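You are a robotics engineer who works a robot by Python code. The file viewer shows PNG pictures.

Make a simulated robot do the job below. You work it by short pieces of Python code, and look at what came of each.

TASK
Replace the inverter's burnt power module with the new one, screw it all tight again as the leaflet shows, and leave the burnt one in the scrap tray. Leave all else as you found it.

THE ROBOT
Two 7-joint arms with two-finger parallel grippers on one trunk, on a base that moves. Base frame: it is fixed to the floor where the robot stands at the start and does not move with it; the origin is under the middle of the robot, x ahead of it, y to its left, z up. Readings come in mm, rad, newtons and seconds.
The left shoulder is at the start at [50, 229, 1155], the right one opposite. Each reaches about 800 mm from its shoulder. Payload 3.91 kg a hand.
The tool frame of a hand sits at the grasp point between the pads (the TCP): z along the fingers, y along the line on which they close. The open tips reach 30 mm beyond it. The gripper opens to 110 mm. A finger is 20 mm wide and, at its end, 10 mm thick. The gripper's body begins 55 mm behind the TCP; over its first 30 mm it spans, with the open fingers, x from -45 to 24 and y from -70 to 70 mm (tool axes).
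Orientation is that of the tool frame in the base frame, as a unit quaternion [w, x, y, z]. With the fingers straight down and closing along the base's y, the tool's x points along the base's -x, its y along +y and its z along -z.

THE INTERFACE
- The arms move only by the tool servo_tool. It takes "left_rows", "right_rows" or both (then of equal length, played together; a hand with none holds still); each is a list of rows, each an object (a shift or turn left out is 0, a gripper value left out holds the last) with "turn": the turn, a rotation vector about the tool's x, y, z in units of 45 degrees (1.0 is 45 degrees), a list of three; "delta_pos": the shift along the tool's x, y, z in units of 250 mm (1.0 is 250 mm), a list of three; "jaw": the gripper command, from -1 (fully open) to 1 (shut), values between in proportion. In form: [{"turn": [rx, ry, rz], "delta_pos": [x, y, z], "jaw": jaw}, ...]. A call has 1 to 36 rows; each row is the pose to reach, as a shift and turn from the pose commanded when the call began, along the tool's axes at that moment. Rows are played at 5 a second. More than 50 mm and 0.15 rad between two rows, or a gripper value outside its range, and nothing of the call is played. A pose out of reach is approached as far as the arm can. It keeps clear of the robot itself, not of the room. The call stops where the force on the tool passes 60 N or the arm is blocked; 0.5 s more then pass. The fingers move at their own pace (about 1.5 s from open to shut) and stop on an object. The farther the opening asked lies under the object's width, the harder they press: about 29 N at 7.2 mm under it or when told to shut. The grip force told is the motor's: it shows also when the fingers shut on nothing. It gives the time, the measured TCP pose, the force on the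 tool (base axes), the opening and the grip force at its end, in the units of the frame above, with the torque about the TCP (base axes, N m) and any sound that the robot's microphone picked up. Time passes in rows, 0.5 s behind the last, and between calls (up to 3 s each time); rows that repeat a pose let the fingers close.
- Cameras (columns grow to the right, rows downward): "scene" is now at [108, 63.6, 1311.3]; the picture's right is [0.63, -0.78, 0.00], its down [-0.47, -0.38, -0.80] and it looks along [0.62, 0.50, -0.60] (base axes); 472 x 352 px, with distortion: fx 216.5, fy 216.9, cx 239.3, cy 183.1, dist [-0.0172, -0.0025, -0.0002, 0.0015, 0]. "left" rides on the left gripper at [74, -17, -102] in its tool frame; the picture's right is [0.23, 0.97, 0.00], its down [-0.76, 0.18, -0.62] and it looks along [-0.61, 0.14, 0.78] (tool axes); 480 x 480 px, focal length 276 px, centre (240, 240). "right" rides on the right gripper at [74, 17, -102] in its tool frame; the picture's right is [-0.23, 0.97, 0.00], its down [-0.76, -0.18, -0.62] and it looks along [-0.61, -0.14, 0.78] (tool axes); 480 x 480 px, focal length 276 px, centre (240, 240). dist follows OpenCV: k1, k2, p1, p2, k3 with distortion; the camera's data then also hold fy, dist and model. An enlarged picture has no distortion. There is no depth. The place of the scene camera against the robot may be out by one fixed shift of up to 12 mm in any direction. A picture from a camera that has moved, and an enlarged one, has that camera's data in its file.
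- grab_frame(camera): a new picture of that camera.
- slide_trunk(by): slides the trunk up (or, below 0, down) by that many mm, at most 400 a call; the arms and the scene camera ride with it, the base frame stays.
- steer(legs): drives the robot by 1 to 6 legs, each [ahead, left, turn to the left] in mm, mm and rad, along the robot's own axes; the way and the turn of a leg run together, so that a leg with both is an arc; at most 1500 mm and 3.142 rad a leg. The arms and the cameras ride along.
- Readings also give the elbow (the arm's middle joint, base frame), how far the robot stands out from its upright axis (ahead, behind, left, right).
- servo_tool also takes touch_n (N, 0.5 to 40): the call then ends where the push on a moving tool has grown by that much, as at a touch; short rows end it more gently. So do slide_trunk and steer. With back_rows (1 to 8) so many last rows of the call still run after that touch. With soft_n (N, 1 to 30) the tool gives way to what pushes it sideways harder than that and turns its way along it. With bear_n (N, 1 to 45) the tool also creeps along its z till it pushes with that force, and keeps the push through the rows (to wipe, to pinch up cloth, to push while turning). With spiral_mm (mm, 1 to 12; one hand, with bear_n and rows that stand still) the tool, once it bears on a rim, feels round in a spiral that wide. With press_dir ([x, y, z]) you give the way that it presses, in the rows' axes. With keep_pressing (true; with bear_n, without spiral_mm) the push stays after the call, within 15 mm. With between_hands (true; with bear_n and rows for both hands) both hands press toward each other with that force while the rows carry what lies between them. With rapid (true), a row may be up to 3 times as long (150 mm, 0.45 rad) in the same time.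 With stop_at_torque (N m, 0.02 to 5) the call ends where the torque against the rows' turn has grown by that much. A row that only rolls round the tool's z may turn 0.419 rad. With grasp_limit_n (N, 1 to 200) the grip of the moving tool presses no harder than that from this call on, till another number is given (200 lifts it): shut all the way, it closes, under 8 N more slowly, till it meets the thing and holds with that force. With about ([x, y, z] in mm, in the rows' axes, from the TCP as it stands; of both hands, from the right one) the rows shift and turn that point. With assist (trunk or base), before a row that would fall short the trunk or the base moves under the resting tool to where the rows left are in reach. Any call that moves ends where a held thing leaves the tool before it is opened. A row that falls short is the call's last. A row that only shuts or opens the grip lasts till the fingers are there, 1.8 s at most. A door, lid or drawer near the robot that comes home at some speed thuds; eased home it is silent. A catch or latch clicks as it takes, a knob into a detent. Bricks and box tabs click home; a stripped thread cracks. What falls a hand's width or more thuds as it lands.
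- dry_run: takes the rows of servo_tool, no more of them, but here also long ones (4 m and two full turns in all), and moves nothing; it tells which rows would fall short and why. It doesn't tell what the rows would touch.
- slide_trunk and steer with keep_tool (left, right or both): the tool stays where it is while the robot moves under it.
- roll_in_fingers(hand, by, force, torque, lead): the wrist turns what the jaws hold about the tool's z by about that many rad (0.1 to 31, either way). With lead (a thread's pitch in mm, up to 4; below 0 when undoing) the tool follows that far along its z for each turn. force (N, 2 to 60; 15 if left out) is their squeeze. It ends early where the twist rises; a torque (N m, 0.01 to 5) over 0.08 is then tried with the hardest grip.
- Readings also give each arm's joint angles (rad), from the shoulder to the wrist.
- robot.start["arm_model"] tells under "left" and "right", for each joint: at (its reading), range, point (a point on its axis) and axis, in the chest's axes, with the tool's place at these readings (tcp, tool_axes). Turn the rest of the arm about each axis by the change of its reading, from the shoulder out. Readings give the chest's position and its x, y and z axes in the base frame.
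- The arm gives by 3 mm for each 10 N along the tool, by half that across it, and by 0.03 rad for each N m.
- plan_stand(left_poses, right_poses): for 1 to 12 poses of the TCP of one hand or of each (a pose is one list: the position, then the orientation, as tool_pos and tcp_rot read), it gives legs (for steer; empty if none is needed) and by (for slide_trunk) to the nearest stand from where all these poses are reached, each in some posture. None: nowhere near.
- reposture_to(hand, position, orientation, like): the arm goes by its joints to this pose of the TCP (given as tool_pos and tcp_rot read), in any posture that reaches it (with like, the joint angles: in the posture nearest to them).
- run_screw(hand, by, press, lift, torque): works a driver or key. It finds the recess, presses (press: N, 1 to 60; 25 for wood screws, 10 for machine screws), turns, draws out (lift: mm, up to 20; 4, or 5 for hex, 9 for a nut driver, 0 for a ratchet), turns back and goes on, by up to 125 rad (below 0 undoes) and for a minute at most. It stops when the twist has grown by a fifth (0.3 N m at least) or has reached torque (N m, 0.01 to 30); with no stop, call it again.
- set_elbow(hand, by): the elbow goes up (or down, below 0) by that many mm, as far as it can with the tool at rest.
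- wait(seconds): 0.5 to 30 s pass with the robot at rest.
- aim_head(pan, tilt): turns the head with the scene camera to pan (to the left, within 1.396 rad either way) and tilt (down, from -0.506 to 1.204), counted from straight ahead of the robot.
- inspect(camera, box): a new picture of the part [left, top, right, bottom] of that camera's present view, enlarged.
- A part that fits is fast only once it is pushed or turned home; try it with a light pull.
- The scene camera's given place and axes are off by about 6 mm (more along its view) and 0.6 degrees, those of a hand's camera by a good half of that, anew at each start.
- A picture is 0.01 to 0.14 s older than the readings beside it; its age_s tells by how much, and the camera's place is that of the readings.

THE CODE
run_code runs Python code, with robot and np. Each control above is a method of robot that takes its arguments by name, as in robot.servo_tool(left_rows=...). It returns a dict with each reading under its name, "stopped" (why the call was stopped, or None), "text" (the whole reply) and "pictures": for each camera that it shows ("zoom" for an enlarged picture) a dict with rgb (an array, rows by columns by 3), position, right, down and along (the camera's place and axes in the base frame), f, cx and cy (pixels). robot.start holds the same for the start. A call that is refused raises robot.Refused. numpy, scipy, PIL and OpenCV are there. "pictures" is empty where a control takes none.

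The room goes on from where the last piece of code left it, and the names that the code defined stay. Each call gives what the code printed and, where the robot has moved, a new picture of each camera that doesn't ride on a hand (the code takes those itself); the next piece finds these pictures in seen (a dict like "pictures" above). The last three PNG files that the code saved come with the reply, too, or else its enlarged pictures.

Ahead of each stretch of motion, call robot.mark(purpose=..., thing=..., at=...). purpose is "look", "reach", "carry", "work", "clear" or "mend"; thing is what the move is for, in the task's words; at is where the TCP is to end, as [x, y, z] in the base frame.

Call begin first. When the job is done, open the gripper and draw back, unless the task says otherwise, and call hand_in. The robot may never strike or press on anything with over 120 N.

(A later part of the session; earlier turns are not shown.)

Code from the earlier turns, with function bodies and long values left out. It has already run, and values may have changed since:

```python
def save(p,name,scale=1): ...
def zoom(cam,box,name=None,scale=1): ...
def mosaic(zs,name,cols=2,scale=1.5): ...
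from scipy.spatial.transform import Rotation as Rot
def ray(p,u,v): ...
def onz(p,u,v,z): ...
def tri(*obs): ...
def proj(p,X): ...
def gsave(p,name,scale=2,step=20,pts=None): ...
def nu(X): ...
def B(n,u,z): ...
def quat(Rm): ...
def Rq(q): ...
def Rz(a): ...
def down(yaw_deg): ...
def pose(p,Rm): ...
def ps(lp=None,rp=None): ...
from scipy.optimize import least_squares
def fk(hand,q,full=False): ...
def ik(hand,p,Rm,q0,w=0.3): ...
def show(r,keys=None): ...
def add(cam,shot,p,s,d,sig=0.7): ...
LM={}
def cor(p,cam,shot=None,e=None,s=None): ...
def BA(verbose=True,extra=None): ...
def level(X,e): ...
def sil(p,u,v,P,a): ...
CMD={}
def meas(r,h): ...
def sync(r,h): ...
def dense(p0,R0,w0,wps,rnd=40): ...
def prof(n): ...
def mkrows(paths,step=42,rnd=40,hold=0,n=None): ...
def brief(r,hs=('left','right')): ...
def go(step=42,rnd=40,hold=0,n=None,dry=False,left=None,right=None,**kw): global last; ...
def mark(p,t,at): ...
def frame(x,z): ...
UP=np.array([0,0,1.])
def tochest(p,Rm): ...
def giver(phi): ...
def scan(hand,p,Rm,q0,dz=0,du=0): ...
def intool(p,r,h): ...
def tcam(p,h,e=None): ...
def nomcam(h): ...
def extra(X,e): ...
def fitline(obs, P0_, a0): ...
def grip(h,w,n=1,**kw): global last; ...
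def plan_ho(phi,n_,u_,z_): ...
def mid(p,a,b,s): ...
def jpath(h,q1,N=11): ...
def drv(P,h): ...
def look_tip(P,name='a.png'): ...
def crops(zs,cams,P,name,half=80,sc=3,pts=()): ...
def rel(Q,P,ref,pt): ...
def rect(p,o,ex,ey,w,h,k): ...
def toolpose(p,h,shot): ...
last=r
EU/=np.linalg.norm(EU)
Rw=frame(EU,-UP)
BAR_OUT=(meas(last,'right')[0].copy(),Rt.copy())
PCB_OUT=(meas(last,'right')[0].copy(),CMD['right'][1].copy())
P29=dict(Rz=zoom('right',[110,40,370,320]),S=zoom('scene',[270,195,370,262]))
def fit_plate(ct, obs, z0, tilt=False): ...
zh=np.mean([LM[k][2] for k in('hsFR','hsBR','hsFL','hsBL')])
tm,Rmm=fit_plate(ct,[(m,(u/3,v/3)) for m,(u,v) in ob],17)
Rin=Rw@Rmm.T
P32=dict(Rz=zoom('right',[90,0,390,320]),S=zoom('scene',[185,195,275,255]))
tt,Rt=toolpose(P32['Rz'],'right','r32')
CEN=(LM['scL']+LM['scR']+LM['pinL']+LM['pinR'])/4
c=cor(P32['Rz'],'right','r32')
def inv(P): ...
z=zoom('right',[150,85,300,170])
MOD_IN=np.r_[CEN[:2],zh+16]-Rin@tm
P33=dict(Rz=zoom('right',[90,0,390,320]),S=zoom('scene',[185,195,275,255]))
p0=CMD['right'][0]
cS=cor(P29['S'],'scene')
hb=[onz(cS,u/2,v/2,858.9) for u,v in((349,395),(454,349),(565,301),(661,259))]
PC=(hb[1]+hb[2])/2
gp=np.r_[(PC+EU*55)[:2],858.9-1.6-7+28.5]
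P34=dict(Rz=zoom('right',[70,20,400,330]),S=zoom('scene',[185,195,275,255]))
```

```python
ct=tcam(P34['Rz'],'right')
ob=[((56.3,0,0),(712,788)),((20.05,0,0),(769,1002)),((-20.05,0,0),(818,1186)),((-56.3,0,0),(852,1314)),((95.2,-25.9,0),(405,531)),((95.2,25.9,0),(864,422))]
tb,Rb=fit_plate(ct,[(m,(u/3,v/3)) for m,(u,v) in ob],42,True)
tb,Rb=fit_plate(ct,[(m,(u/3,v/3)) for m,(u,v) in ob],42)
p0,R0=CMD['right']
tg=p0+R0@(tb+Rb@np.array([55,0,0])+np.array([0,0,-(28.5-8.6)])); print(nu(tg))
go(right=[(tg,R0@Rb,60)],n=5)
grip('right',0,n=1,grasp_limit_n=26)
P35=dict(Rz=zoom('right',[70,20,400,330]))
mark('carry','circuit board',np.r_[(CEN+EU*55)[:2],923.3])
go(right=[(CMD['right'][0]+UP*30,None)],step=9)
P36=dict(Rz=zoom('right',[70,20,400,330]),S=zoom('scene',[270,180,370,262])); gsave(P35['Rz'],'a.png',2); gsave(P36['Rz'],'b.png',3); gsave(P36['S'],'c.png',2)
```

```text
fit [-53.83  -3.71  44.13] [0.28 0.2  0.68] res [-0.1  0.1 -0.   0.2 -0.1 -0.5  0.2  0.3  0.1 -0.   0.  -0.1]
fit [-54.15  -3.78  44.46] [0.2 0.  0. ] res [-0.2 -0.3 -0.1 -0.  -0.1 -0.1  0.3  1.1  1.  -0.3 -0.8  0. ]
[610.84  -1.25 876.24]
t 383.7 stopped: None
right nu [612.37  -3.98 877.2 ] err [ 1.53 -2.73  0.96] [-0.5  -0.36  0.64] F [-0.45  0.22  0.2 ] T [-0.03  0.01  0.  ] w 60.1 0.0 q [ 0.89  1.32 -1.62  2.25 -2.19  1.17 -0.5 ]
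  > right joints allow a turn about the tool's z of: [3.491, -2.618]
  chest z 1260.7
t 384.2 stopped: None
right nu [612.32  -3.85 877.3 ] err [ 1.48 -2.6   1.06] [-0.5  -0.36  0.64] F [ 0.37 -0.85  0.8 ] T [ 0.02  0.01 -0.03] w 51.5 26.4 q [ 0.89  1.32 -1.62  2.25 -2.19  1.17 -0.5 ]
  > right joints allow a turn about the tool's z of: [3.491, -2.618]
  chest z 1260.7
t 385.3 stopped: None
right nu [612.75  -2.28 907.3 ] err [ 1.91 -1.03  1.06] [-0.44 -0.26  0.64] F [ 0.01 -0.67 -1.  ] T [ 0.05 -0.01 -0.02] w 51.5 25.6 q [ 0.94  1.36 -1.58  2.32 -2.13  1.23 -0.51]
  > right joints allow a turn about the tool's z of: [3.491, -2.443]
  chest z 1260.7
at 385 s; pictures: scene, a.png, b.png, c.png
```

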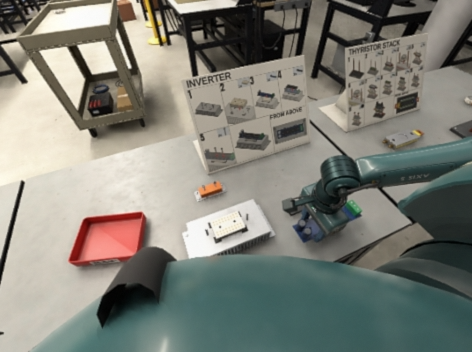

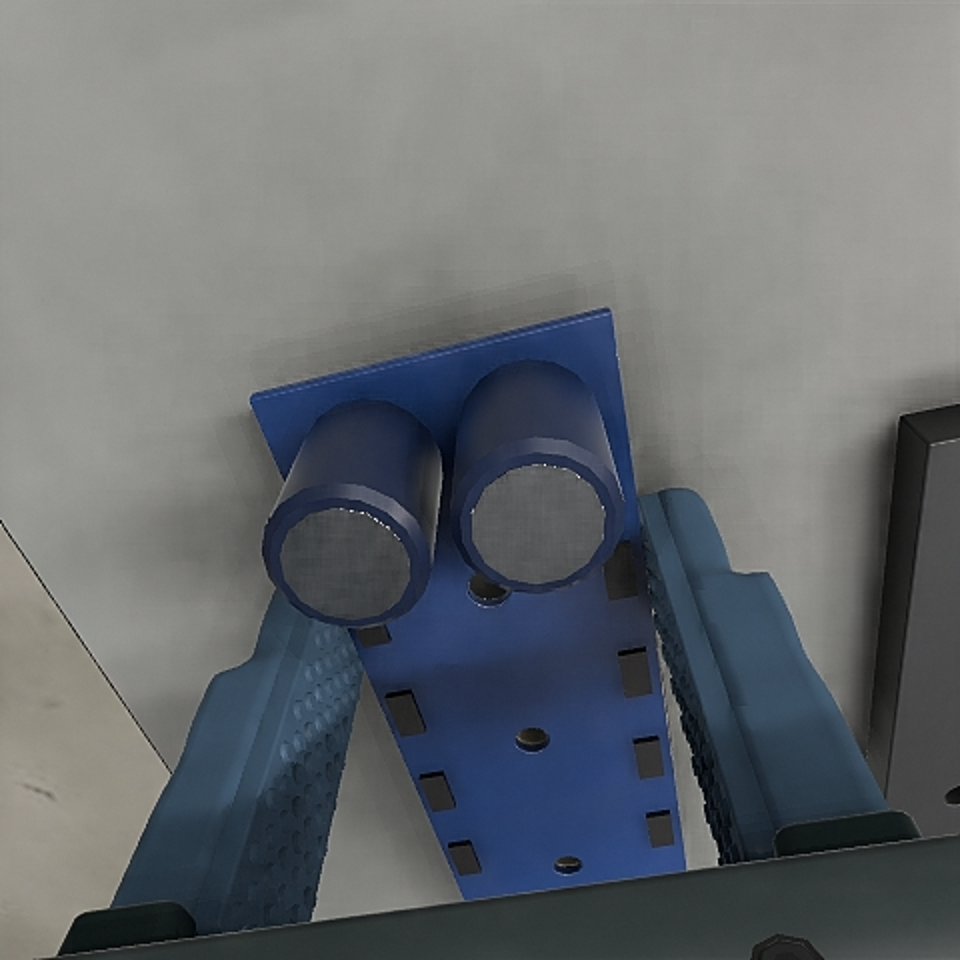

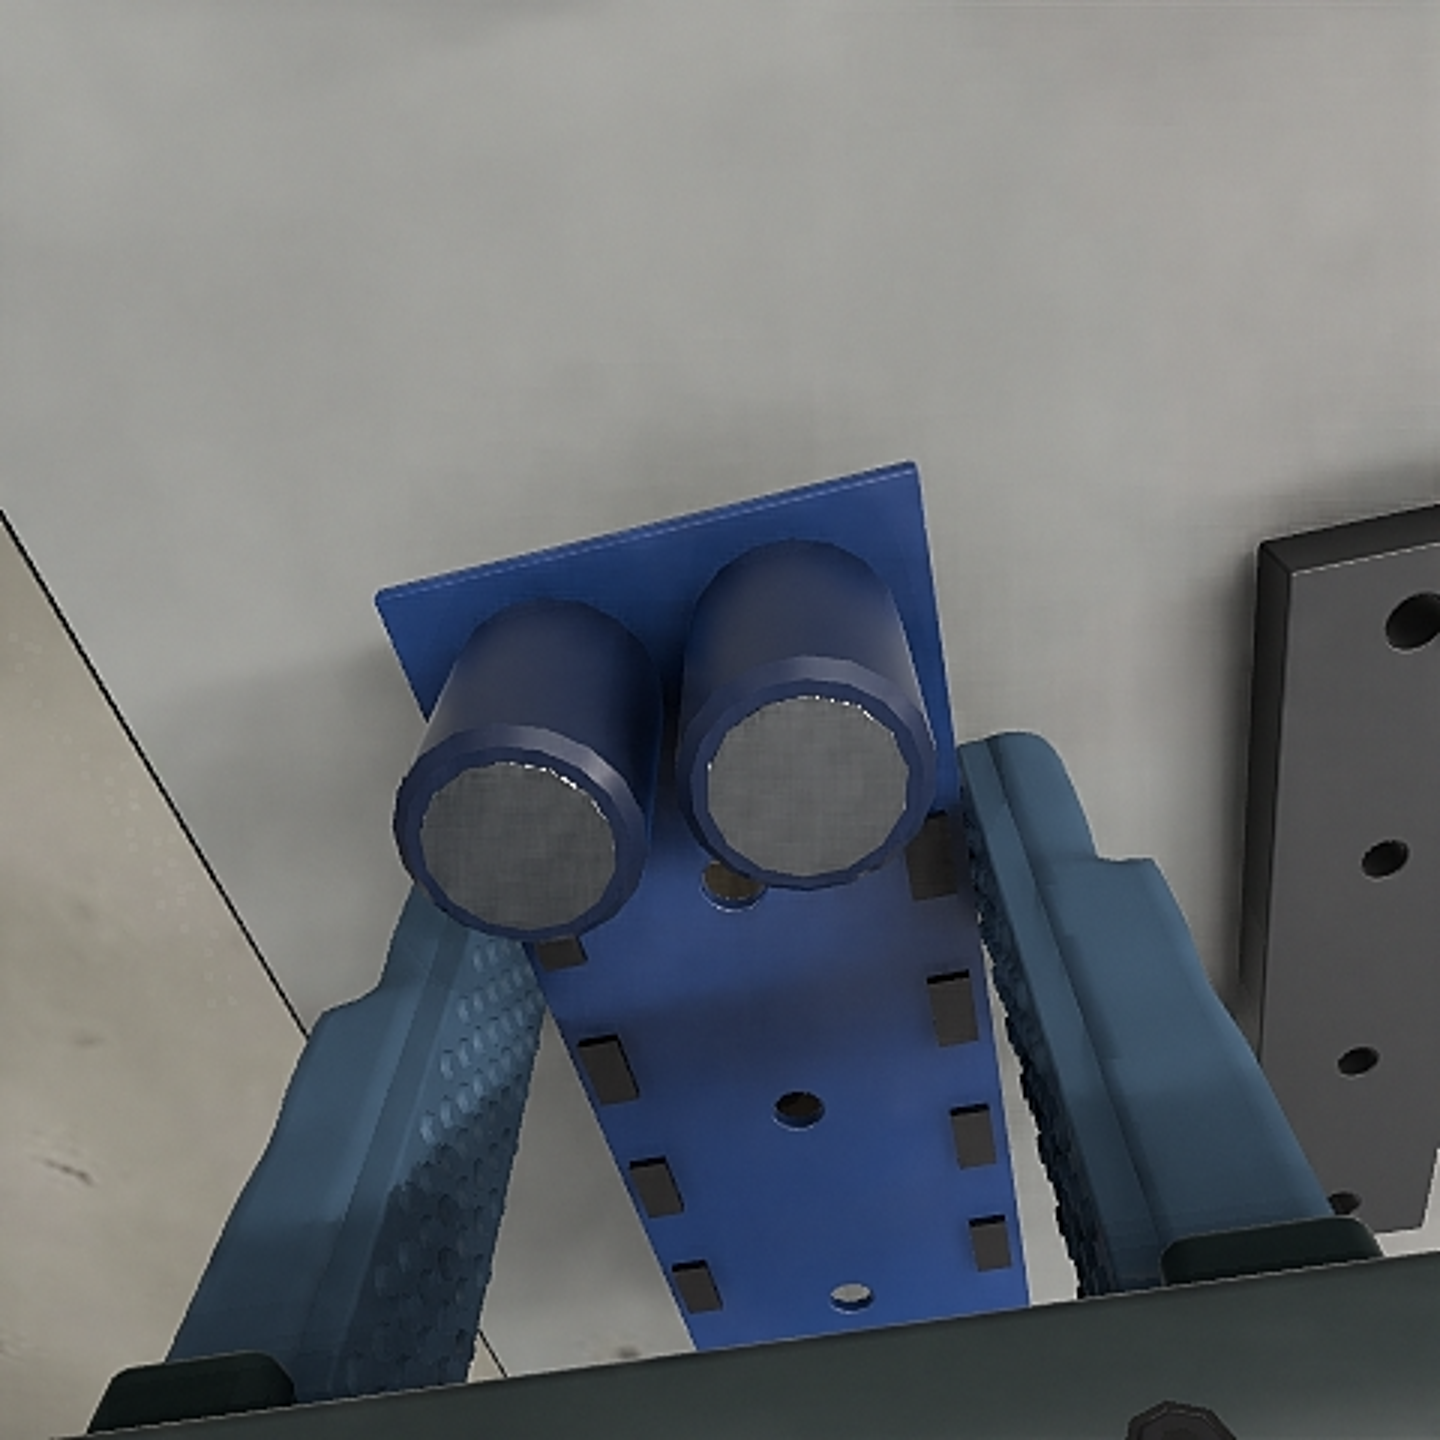

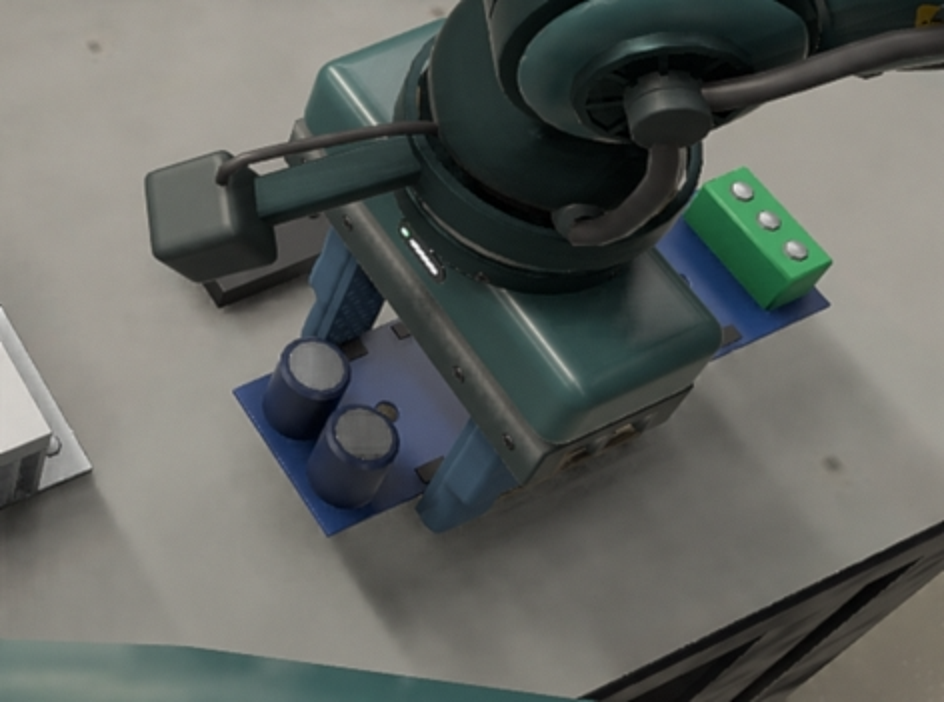

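```python
ct=tcam(P36['Rz'],'right')
ob=[((56.3,0,0),(733,884)),((20.05,0,0),(798,1110)),((-20.05,0,0),(852,1297)),((95.2,-25.9,0),(375,601)),((95.2,25.9,0),(917,469))]
tb,Rb=fit_plate(ct,[(m,(u/3,v/3)) for m,(u,v) in ob],20,True)
tb,Rb=fit_plate(ct,[(m,(u/3,v/3)) for m,(u,v) in ob],20)
zp=LM['pcbFL'][2]
Rin=Rw@Rb.T; PCB_IN=np.r_[CEN[:2],zp]-Rin@tb; print(nu(PCB_IN))
p,Rm=meas(last,'right'); CMD['right']=(p-B(0,0,.8),Rot.from_rotvec(0.7*Rot.from_matrix(Rm@CMD['right'][1].T).as_rotvec()).as_matrix()@CMD['right'][1])
p0=CMD['right'][0]
rw=[(p0+UP*55+B(15,10,0),Rin),(np.r_[PCB_IN[:2],965]-B(0,20,0),Rin),(PCB_IN+UP*20.5,Rin)]
go(right=rw,step=28,rnd=20)
P37=dict(Rz=zoom('right',[40,0,440,330]),S=zoom('scene',[175,185,280,262])); gsave(P37['Rz'],'a.png',3); gsave(P37['S'],'b.png',3)
```

```text
fit [-53.14   0.25  19.58] [-0.32  0.23  0.85] res [ 0.4 -0.3  0.2  0.2 -0.2  0.  -0.2 -0.1 -0.2  0.2]
fit [-53.43   0.22  19.45] [-0.4  0.   0. ] res [ 0.3 -0.7  0.2  0.4 -0.   1.2  0.9 -0.6 -1.1  0.1]
[709.43 247.32 922.87]
t 388.6 stopped: None
right nu [708.5  248.71 946.3 ] err [-0.93  1.38  2.93] [0.   0.   0.01] F [-1.08  0.3  -0.8 ] T [ 0.01 -0.02 -0.02] w 51.5 25.1 q [ 1.15  0.43 -1.53  1.92 -1.98  1.58 -0.08]
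  > right joints allow a turn about the tool's z of: [3.316, -2.967]
  chest z 1261.8
at 389 s; pictures: scene, a.png, b.png
```

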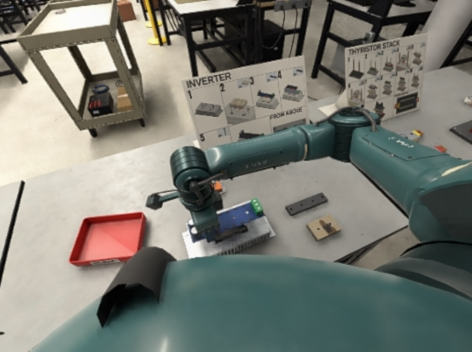

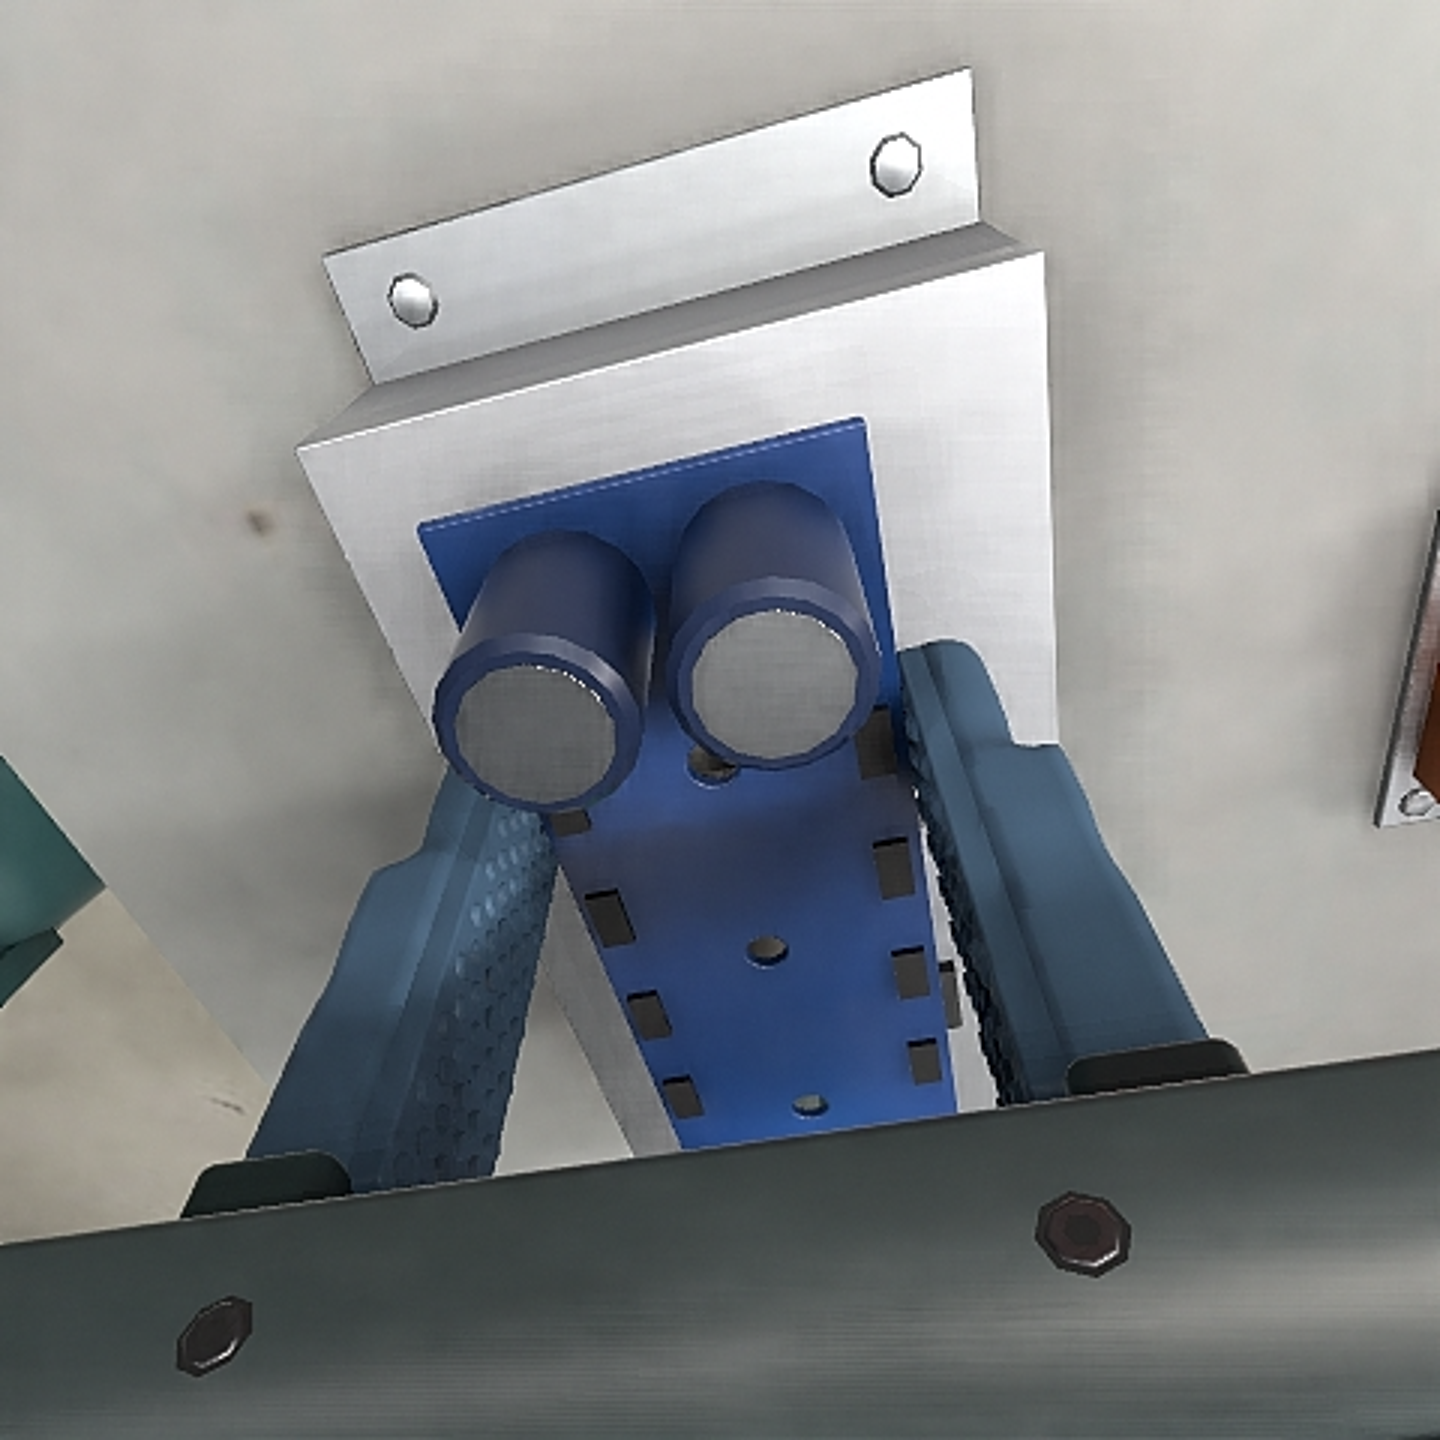

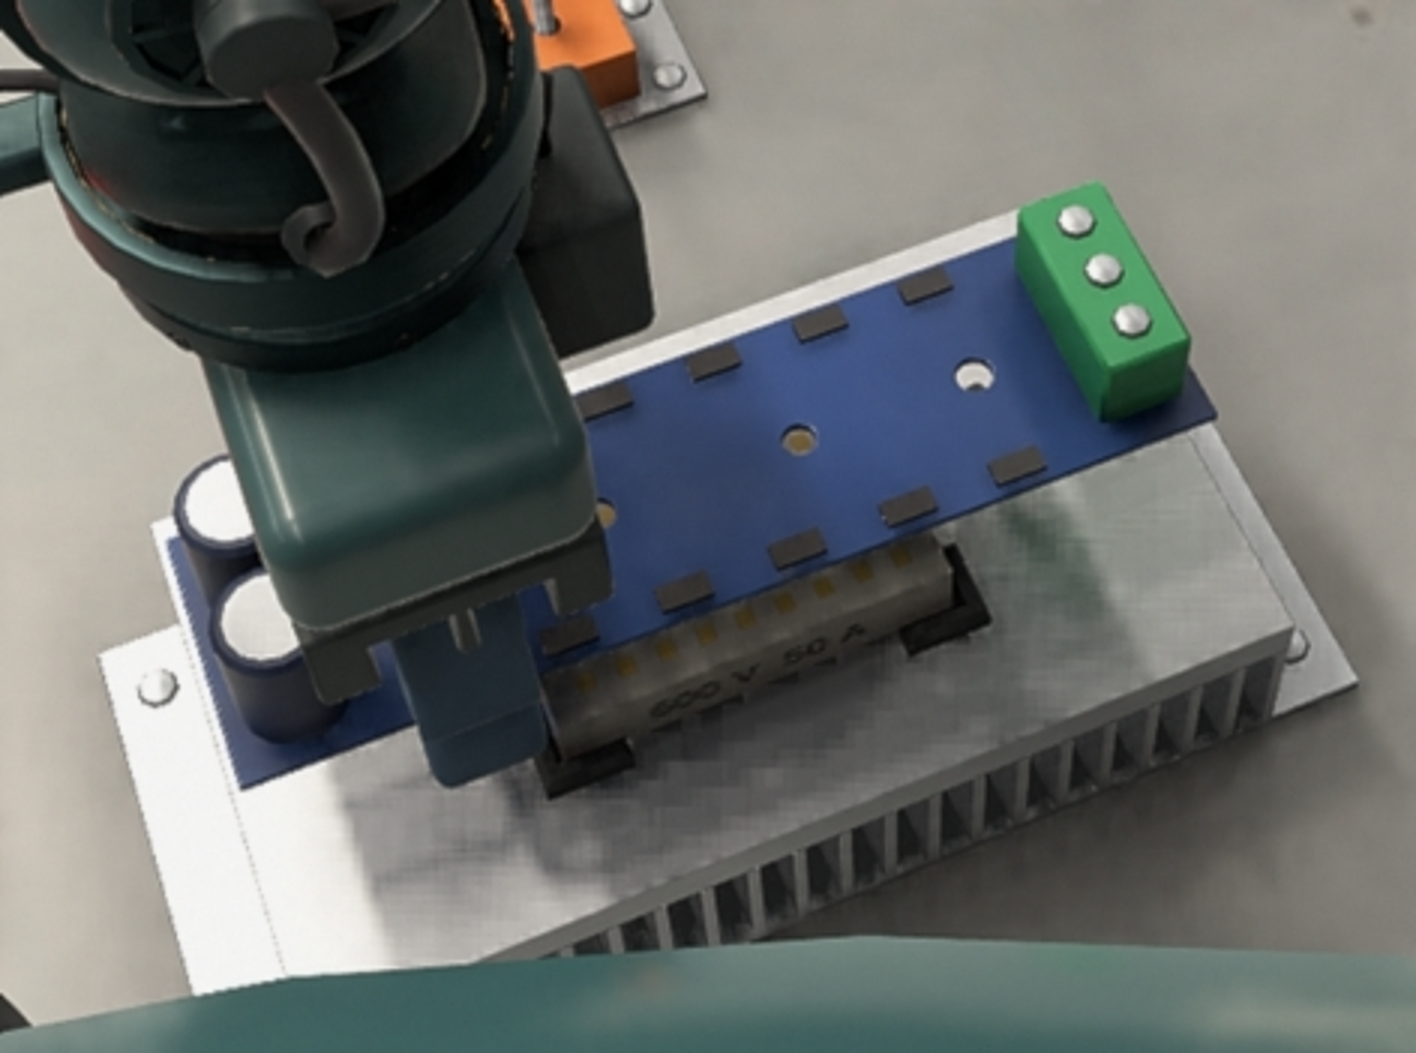

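```python
add('right','r37',P37['Rz'],3,dict(hsFL=(296,449),hsBL=(1044,253),baBL=(970,68),boltFL=(412,300),sp1=(260,520),plFR=(1378,826),brBR=(962,1025)))
add('scene','s37',P37['S'],3,dict(hsFR=(1293,627),baFR=(1358,683),baBL=(100,655),hsBL=(151,524),plFR=(707,92)))
names,sds=BA(extra=extra,verbose=True)
CEN=(LM['scL']+LM['scR']+LM['pinL']+LM['pinR'])/4; zp=np.mean([LM[k][2] for k in('pcbFL','pcbBL','pcbFR','pcbBR')])
tt,Rt=toolpose(P37['Rz'],'right','r37'); print('tcp',nu(tt),np.degrees(nu(Rt[:,2])),np.degrees(nu(Rt[:,0])[0]))
cR=cor(P37['Rz'],'right','r37'); cS=cor(P37['S'],'scene','s37')
def hole(s): return np.r_[(CEN+EU*s)[:2],zp]
def fit_world(obs,C):
    def mk(x): return x[:3],Rot.from_rotvec(x[3:]).as_matrix()
    def f(x):
        t,Rm=mk(x); return np.concatenate([proj(c,C+t+Rm@(X-C))-np.array(uv)/3 for c,X,uv in obs])
    s=least_squares(f,np.r_[0,0,20,0,0,0.]); print('shift',nu(s.x[:3]),'rot',np.degrees(nu(s.x[3:])),'res',s.fun.round(1)); return mk(s.x)
obs=[(cR,LM['pcbFL'],(417,531)),(cR,LM['pcbBL'],(865,423)),(cR,LM['capF'],(536,733)),(cR,LM['capB'],(775,682)),(cR,hole(20.05),(767,951)),(cR,hole(-20.05),(810,1105)),
(cS,LM['pcbFL'],(241,785)),(cS,LM['pcbFR'],(1217,414)),(cS,LM['gF'],(1132,319)),(cS,LM['gM'],(1103,269)),(cS,LM['gB'],(1076,219)),(cS,hole(-56.3),(974,376)),(cS,hole(-20.05),(798,439)),(cS,LM['pcbBL'],(166,541))]
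C0=hole(0); ts,Rs=fit_world(obs,C0)
for s in(56.3,-56.3): print(nu(ts+Rs@(hole(s)-C0)+C0-hole(s)))
```

```text
rms 0.41875768679624353 outliers []
scene [ -4.72  -0.78 -16.51] [-0.   -0.27  0.61] sd [0.9  0.99 1.09]
left [-1.56  0.49  3.07] [-0.17  0.13 -0.11] sd [0.39 0.7  0.8 ]
right [ 0.38 -4.18  5.17] [ 0.36  0.03 -0.34] sd [0.19 0.61 0.72]
tcp [708.78 247.59 945.42] [  0.02  -0.09 -57.29] 1.8334157232733557
shift [-0.5   1.04 22.78] rot [ 0.27  0.62 -0.2 ] res [ 0.7 -1.  -0.6 -1.5  0.4  0.6  0.2  1.3  0.2 -0.   0.4  0.7 -0.4  1.   0.5  0.  -0.2 -0.1  0.  -0.1  0.   0.2  0.4 -0.3  0.4  0.4 -0.   0.5]
[-0.3   1.04 23.03]
[-0.7   1.05 22.53]
at 389 s; pictures: none, as the robot has not moved
```

```python
CMD['right']=(tt.copy(),Rt.copy())
rv=Rot.from_matrix(Rs).as_rotvec(); Rc_=Rot.from_rotvec(-rv*np.array([.5,.5,1])).as_matrix()
tgt=C0+Rc_@(tt-(C0+ts)); Rg_=Rc_@Rt; print(nu(tgt))
go(right=[(tgt+UP*20.5,Rg_),(tgt-UP*3.5,Rg_)],n=10,rnd=0,touch_n=4.5)
P38=dict(Rz=zoom('right',[40,0,440,330]),S=zoom('scene',[175,185,280,262])); gsave(P38['Rz'],'a.png',2); gsave(P38['S'],'b.png',3)
```

```text
[709.   246.59 922.52]
t 391.0 stopped: stopped in row 10 (right hand): the force on the tool changed by as much as was asked; the commanded pose now lies on the row's line, as far along as the tool got
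right nu [708.57 246.56 923.4 ] err [-0.43 -0.03  4.38] [-0.19  0.02 -0.09] F [-0.73  1.02  0.7 ] T [-0.03  0.03  0.01] w 51.5 26.1 q [ 1.11  0.43 -1.56  1.89 -2.03  1.54 -0.09]
  > right joints allow a turn about the tool's z of: [3.491, -2.967]
  > stopped in row 10 (right hand): the force on the tool changed by as much as was asked; the commanded pose now lies on the row's line, as far along as the tool got
  chest z 1261.8
at 391 s; pictures: scene, a.png, b.png
```

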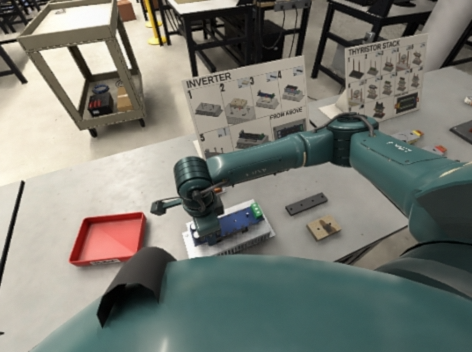

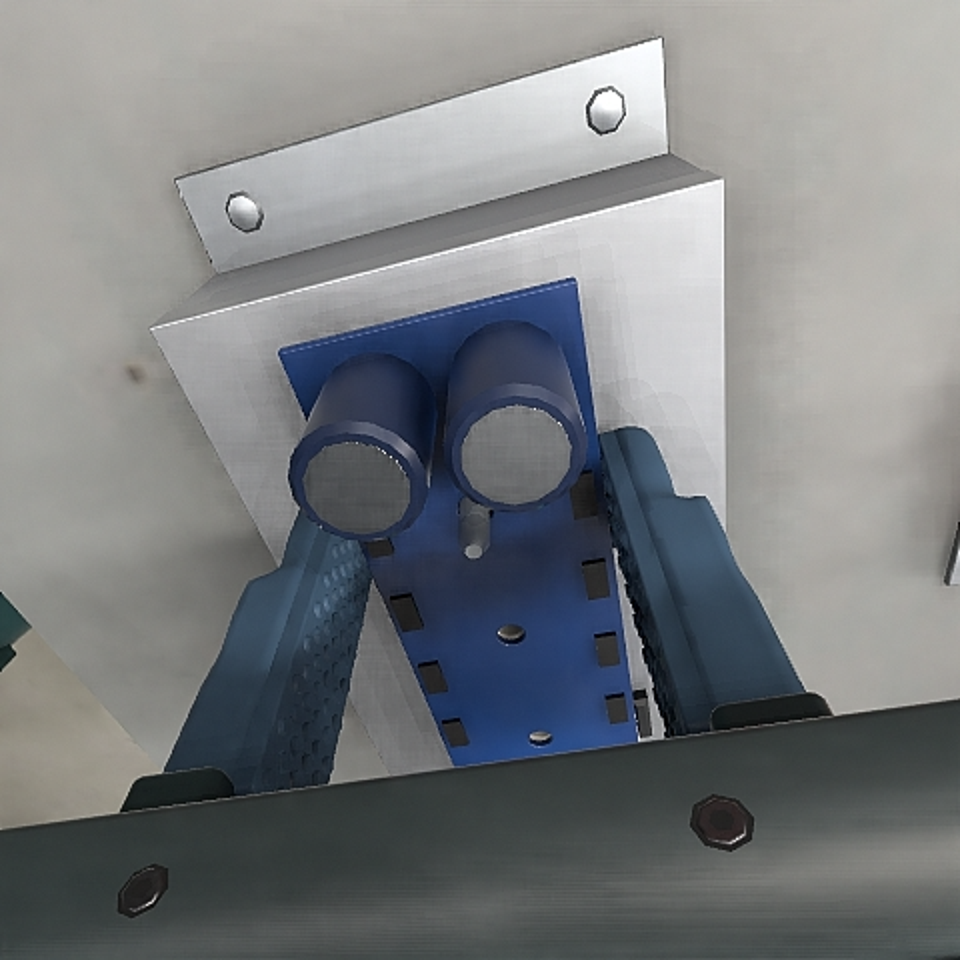

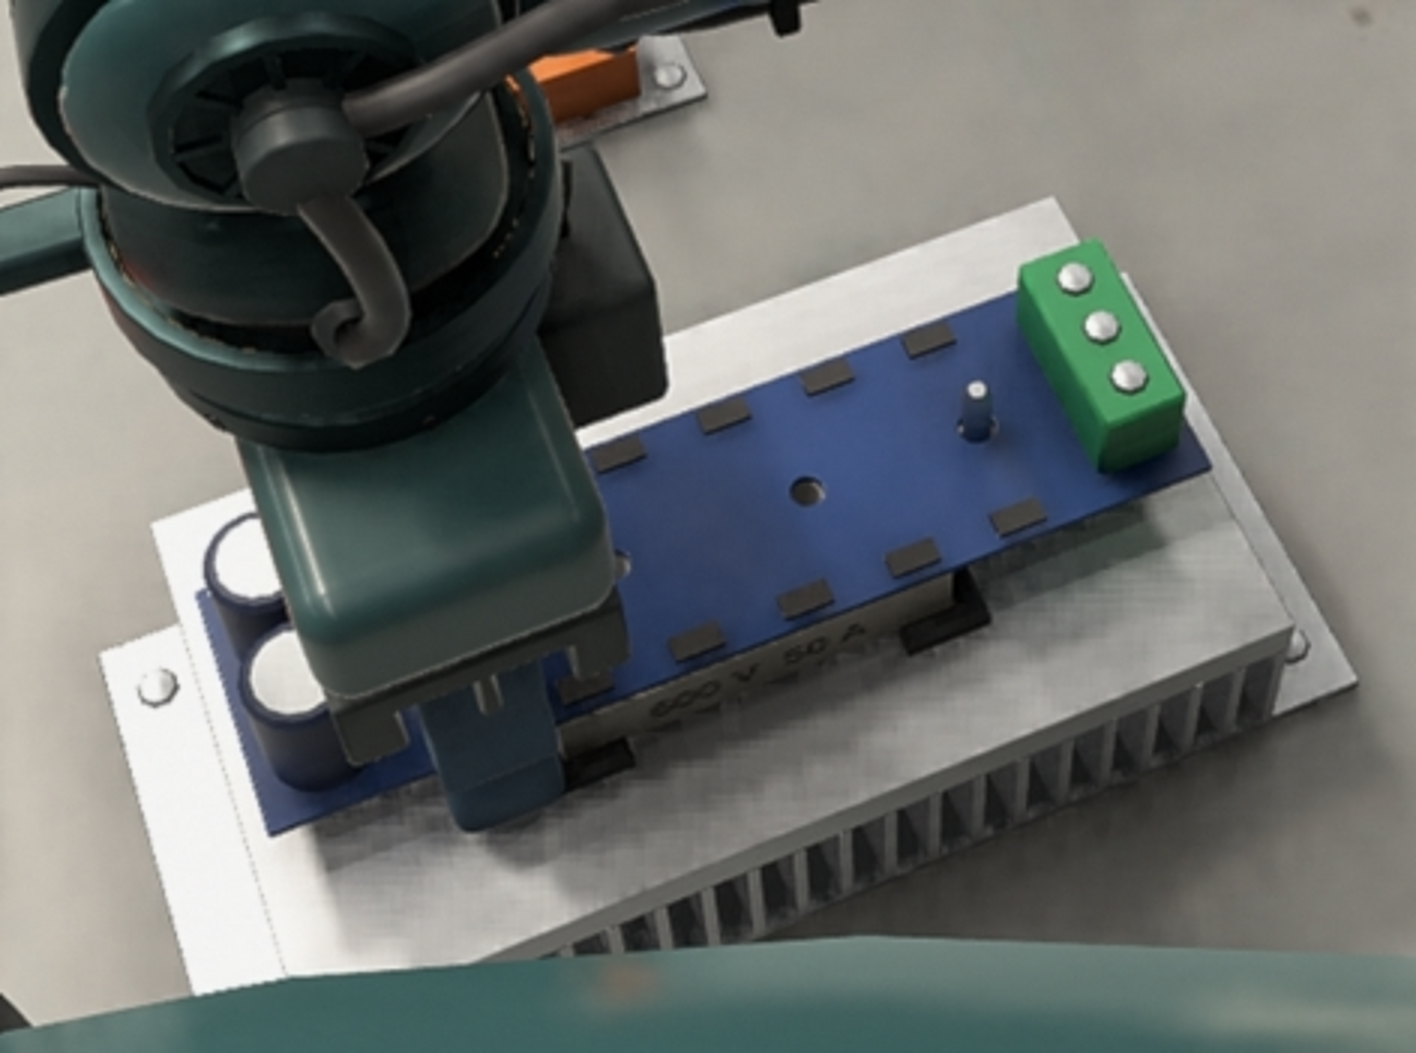

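```python
mark('clear','circuit board',CMD['right'][0]+UP*45)
grip('right',66)
CMD['right']=(CMD['right'][0]-UP*0.7,Rg_); p0=CMD['right'][0]
gb=BAR_OUT[0]+B(.7,0,-.5)
mark('reach','pressure bar',gb)
go(right=[(p0+UP*58,Rw,64),(np.r_[gb[:2],975]+B(0,50,0),Rw,52),(gb+UP*45,Rw,48),(gb+UP*18,Rw,48)],step=38,rnd=25)
P39=dict(Rz=zoom('right',[90,0,390,320]),S=zoom('scene',[175,185,280,262])); gsave(P39['Rz'],'a.png',3); gsave(P39['S'],'b.png',3)
```

```text
t 391.5 stopped: None
right nu [708.57 246.56 923.3 ] err [ 0.   0.  -0.1] [ 0.1  -0.06  0.06] F [-0.22 -0.   -0.3 ] T [-0.05  0.03  0.04] w 65.8 0.0 q [ 1.11  0.43 -1.56  1.89 -2.03  1.54 -0.09]
  > right joints allow a turn about the tool's z of: [3.491, -2.967]
  chest z 1261.8
t 394.5 stopped: None
right nu [700.68 -64.1  891.8 ] err [ 0.62 -2.09  0.8 ] [0.06 0.1  0.34] F [ 0.49  0.1  -0.1 ] T [-0.03 -0.01 -0.01] w 48.9 0.0 q [ 0.97  1.28 -1.48  1.93 -1.92  1.18 -0.86]
  > right joints allow a turn about the tool's z of: [3.84, -2.094]
  chest z 1261.8
at 395 s; pictures: scene, a.png, b.png
```

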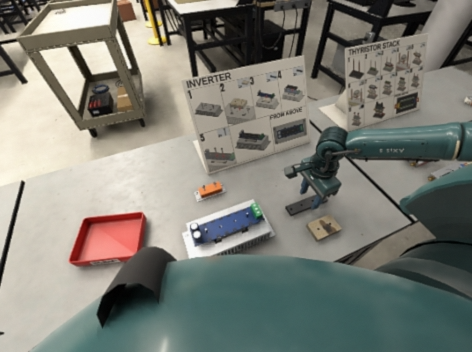

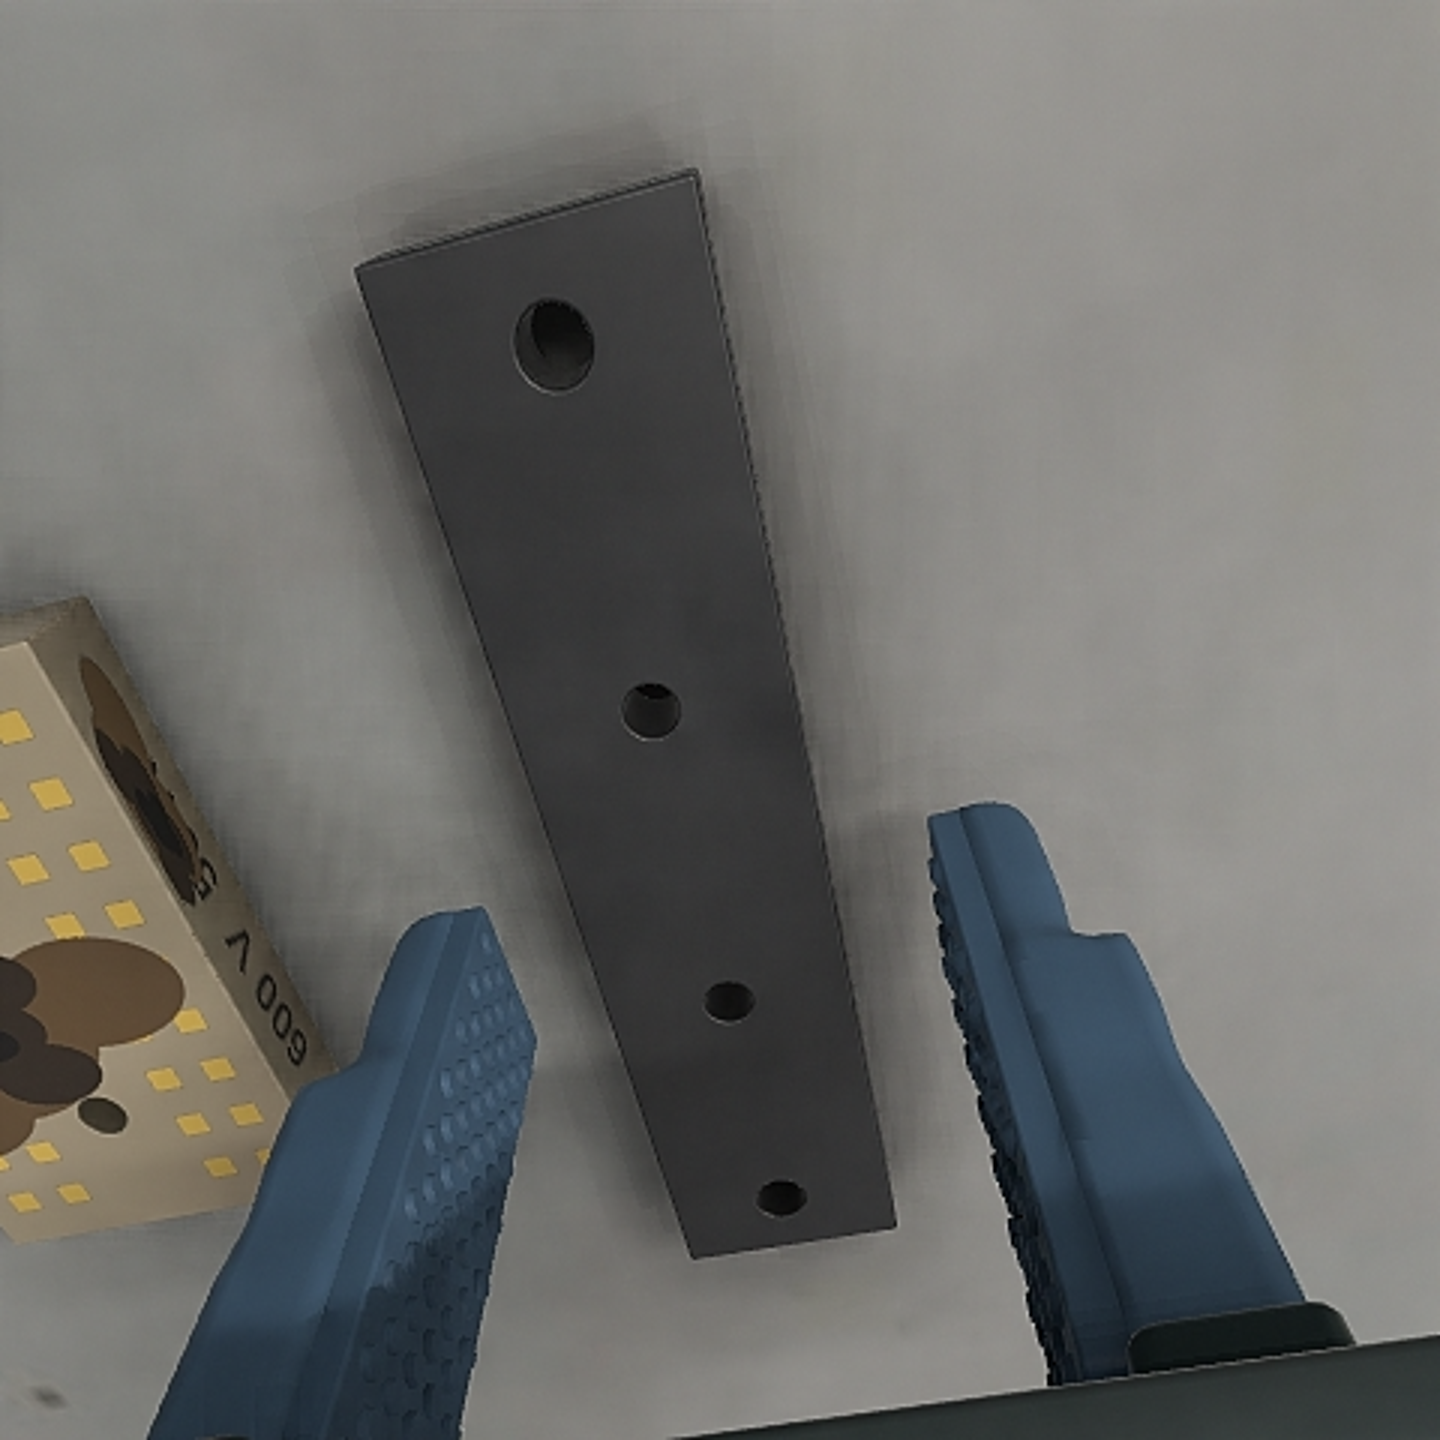

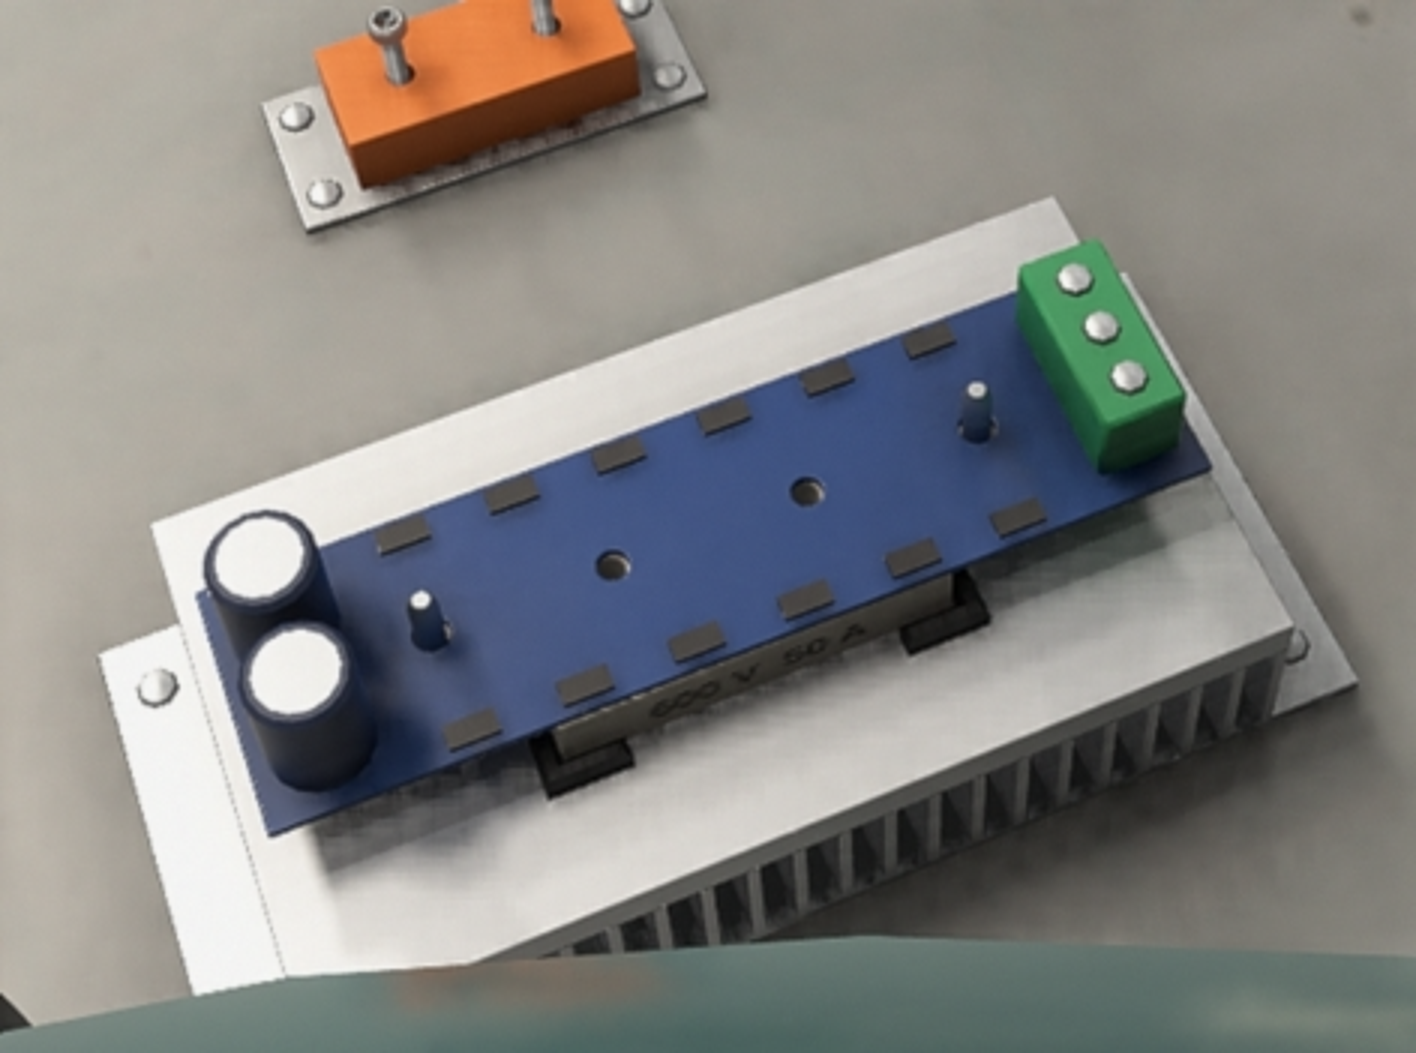

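```python
ct=tcam(P39['Rz'],'right')
BARM=[(56.4,0,0),(20.1,0,0),(-20.1,0,0),(-56.4,0,0),(66.2,-15.7,0),(66.2,15.7,0),(-66.2,-15.7,0),(-66.2,15.7,0)]
uv=[(554,346),(651,711),(729,1001),(781,1198),(356,271),(694,176),(693,1259),(896,1226)]
tb,Rb=fit_plate(ct,[(m,(u/3,v/3)) for m,(u,v) in zip(BARM,uv)],38)
p0,R0=CMD['right']
tg=p0+R0@(tb+np.array([0,0,-20.8])); print(nu(tg))
go(right=[(tg,R0@Rb,42)],n=4)
grip('right',0,n=1,grasp_limit_n=20)
p,Rm=meas(last,'right'); CMD['right']=(p-B(0,0,.6),Rot.from_rotvec(0.6*Rot.from_matrix(Rm@CMD['right'][1].T).as_rotvec()).as_matrix()@CMD['right'][1])
p0=CMD['right'][0]; zb=LM['barFL'][2]
BIN=np.r_[CEN[:2],zb+20.8]
mark('carry','pressure bar',BIN)
go(right=[(p0+UP*70,None),(np.r_[p0[:2],982]+B(0,40,0),Rw),(np.r_[BIN[:2],984],Rw),(BIN+UP*34,Rw)],step=32,rnd=18)
P40=dict(Rz=zoom('right',[90,0,390,320]),Rz2=zoom('right',[20,0,460,330]),S=zoom('scene',[175,185,280,262])); gsave(P40['Rz'],'a.png',3); gsave(P40['S'],'b.png',3)
```

```text
fit [ 3.3  -2.56 39.11] [0.15 0.   0.  ] res [ 0.1  0.3  0.2  0.2 -0.   0.1  0.1 -0.1  0.3 -0.5 -0.6  0.   0.3 -0.3 -0.3  0.4]
[697.58 -58.65 872.69]
t 395.6 stopped: None
right nu [697.78 -60.69 872.6 ] err [ 0.2  -2.03 -0.09] [0.06 0.1  0.17] F [0.53 0.19 0.7 ] T [ 0.   -0.04  0.01] w 42.6 0.1 q [ 0.93  1.26 -1.5   1.91 -1.96  1.14 -0.84]
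  > right joints allow a turn about the tool's z of: [3.84, -2.094]
  chest z 1261.8
t 396.6 stopped: None
right nu [697.91 -60.64 872.6 ] err [ 0.33 -1.99 -0.09] [0.06 0.1  0.17] F [-0.3  -0.85 -0.5 ] T [0.03 0.02 0.  ] w 31.2 18.3 q [ 0.93  1.26 -1.5   1.91 -1.96  1.14 -0.84]
  > right joints allow a turn about the tool's z of: [3.84, -2.094]
  chest z 1261.8
t 399.7 stopped: None
right nu [709.55 196.39 970.2 ] err [ 1.45  2.45 -0.17] [ 0.    0.   -0.07] F [0.08 0.63 0.6 ] T [-0.01 -0.02 -0.01] w 31.2 18.5 q [ 1.18  0.6  -1.48  2.04 -1.92  1.6  -0.15]
  > right joints allow a turn about the tool's z of: [3.316, -2.967]
  chest z 1259.3
at 400 s; pictures: scene, a.png, b.png
```

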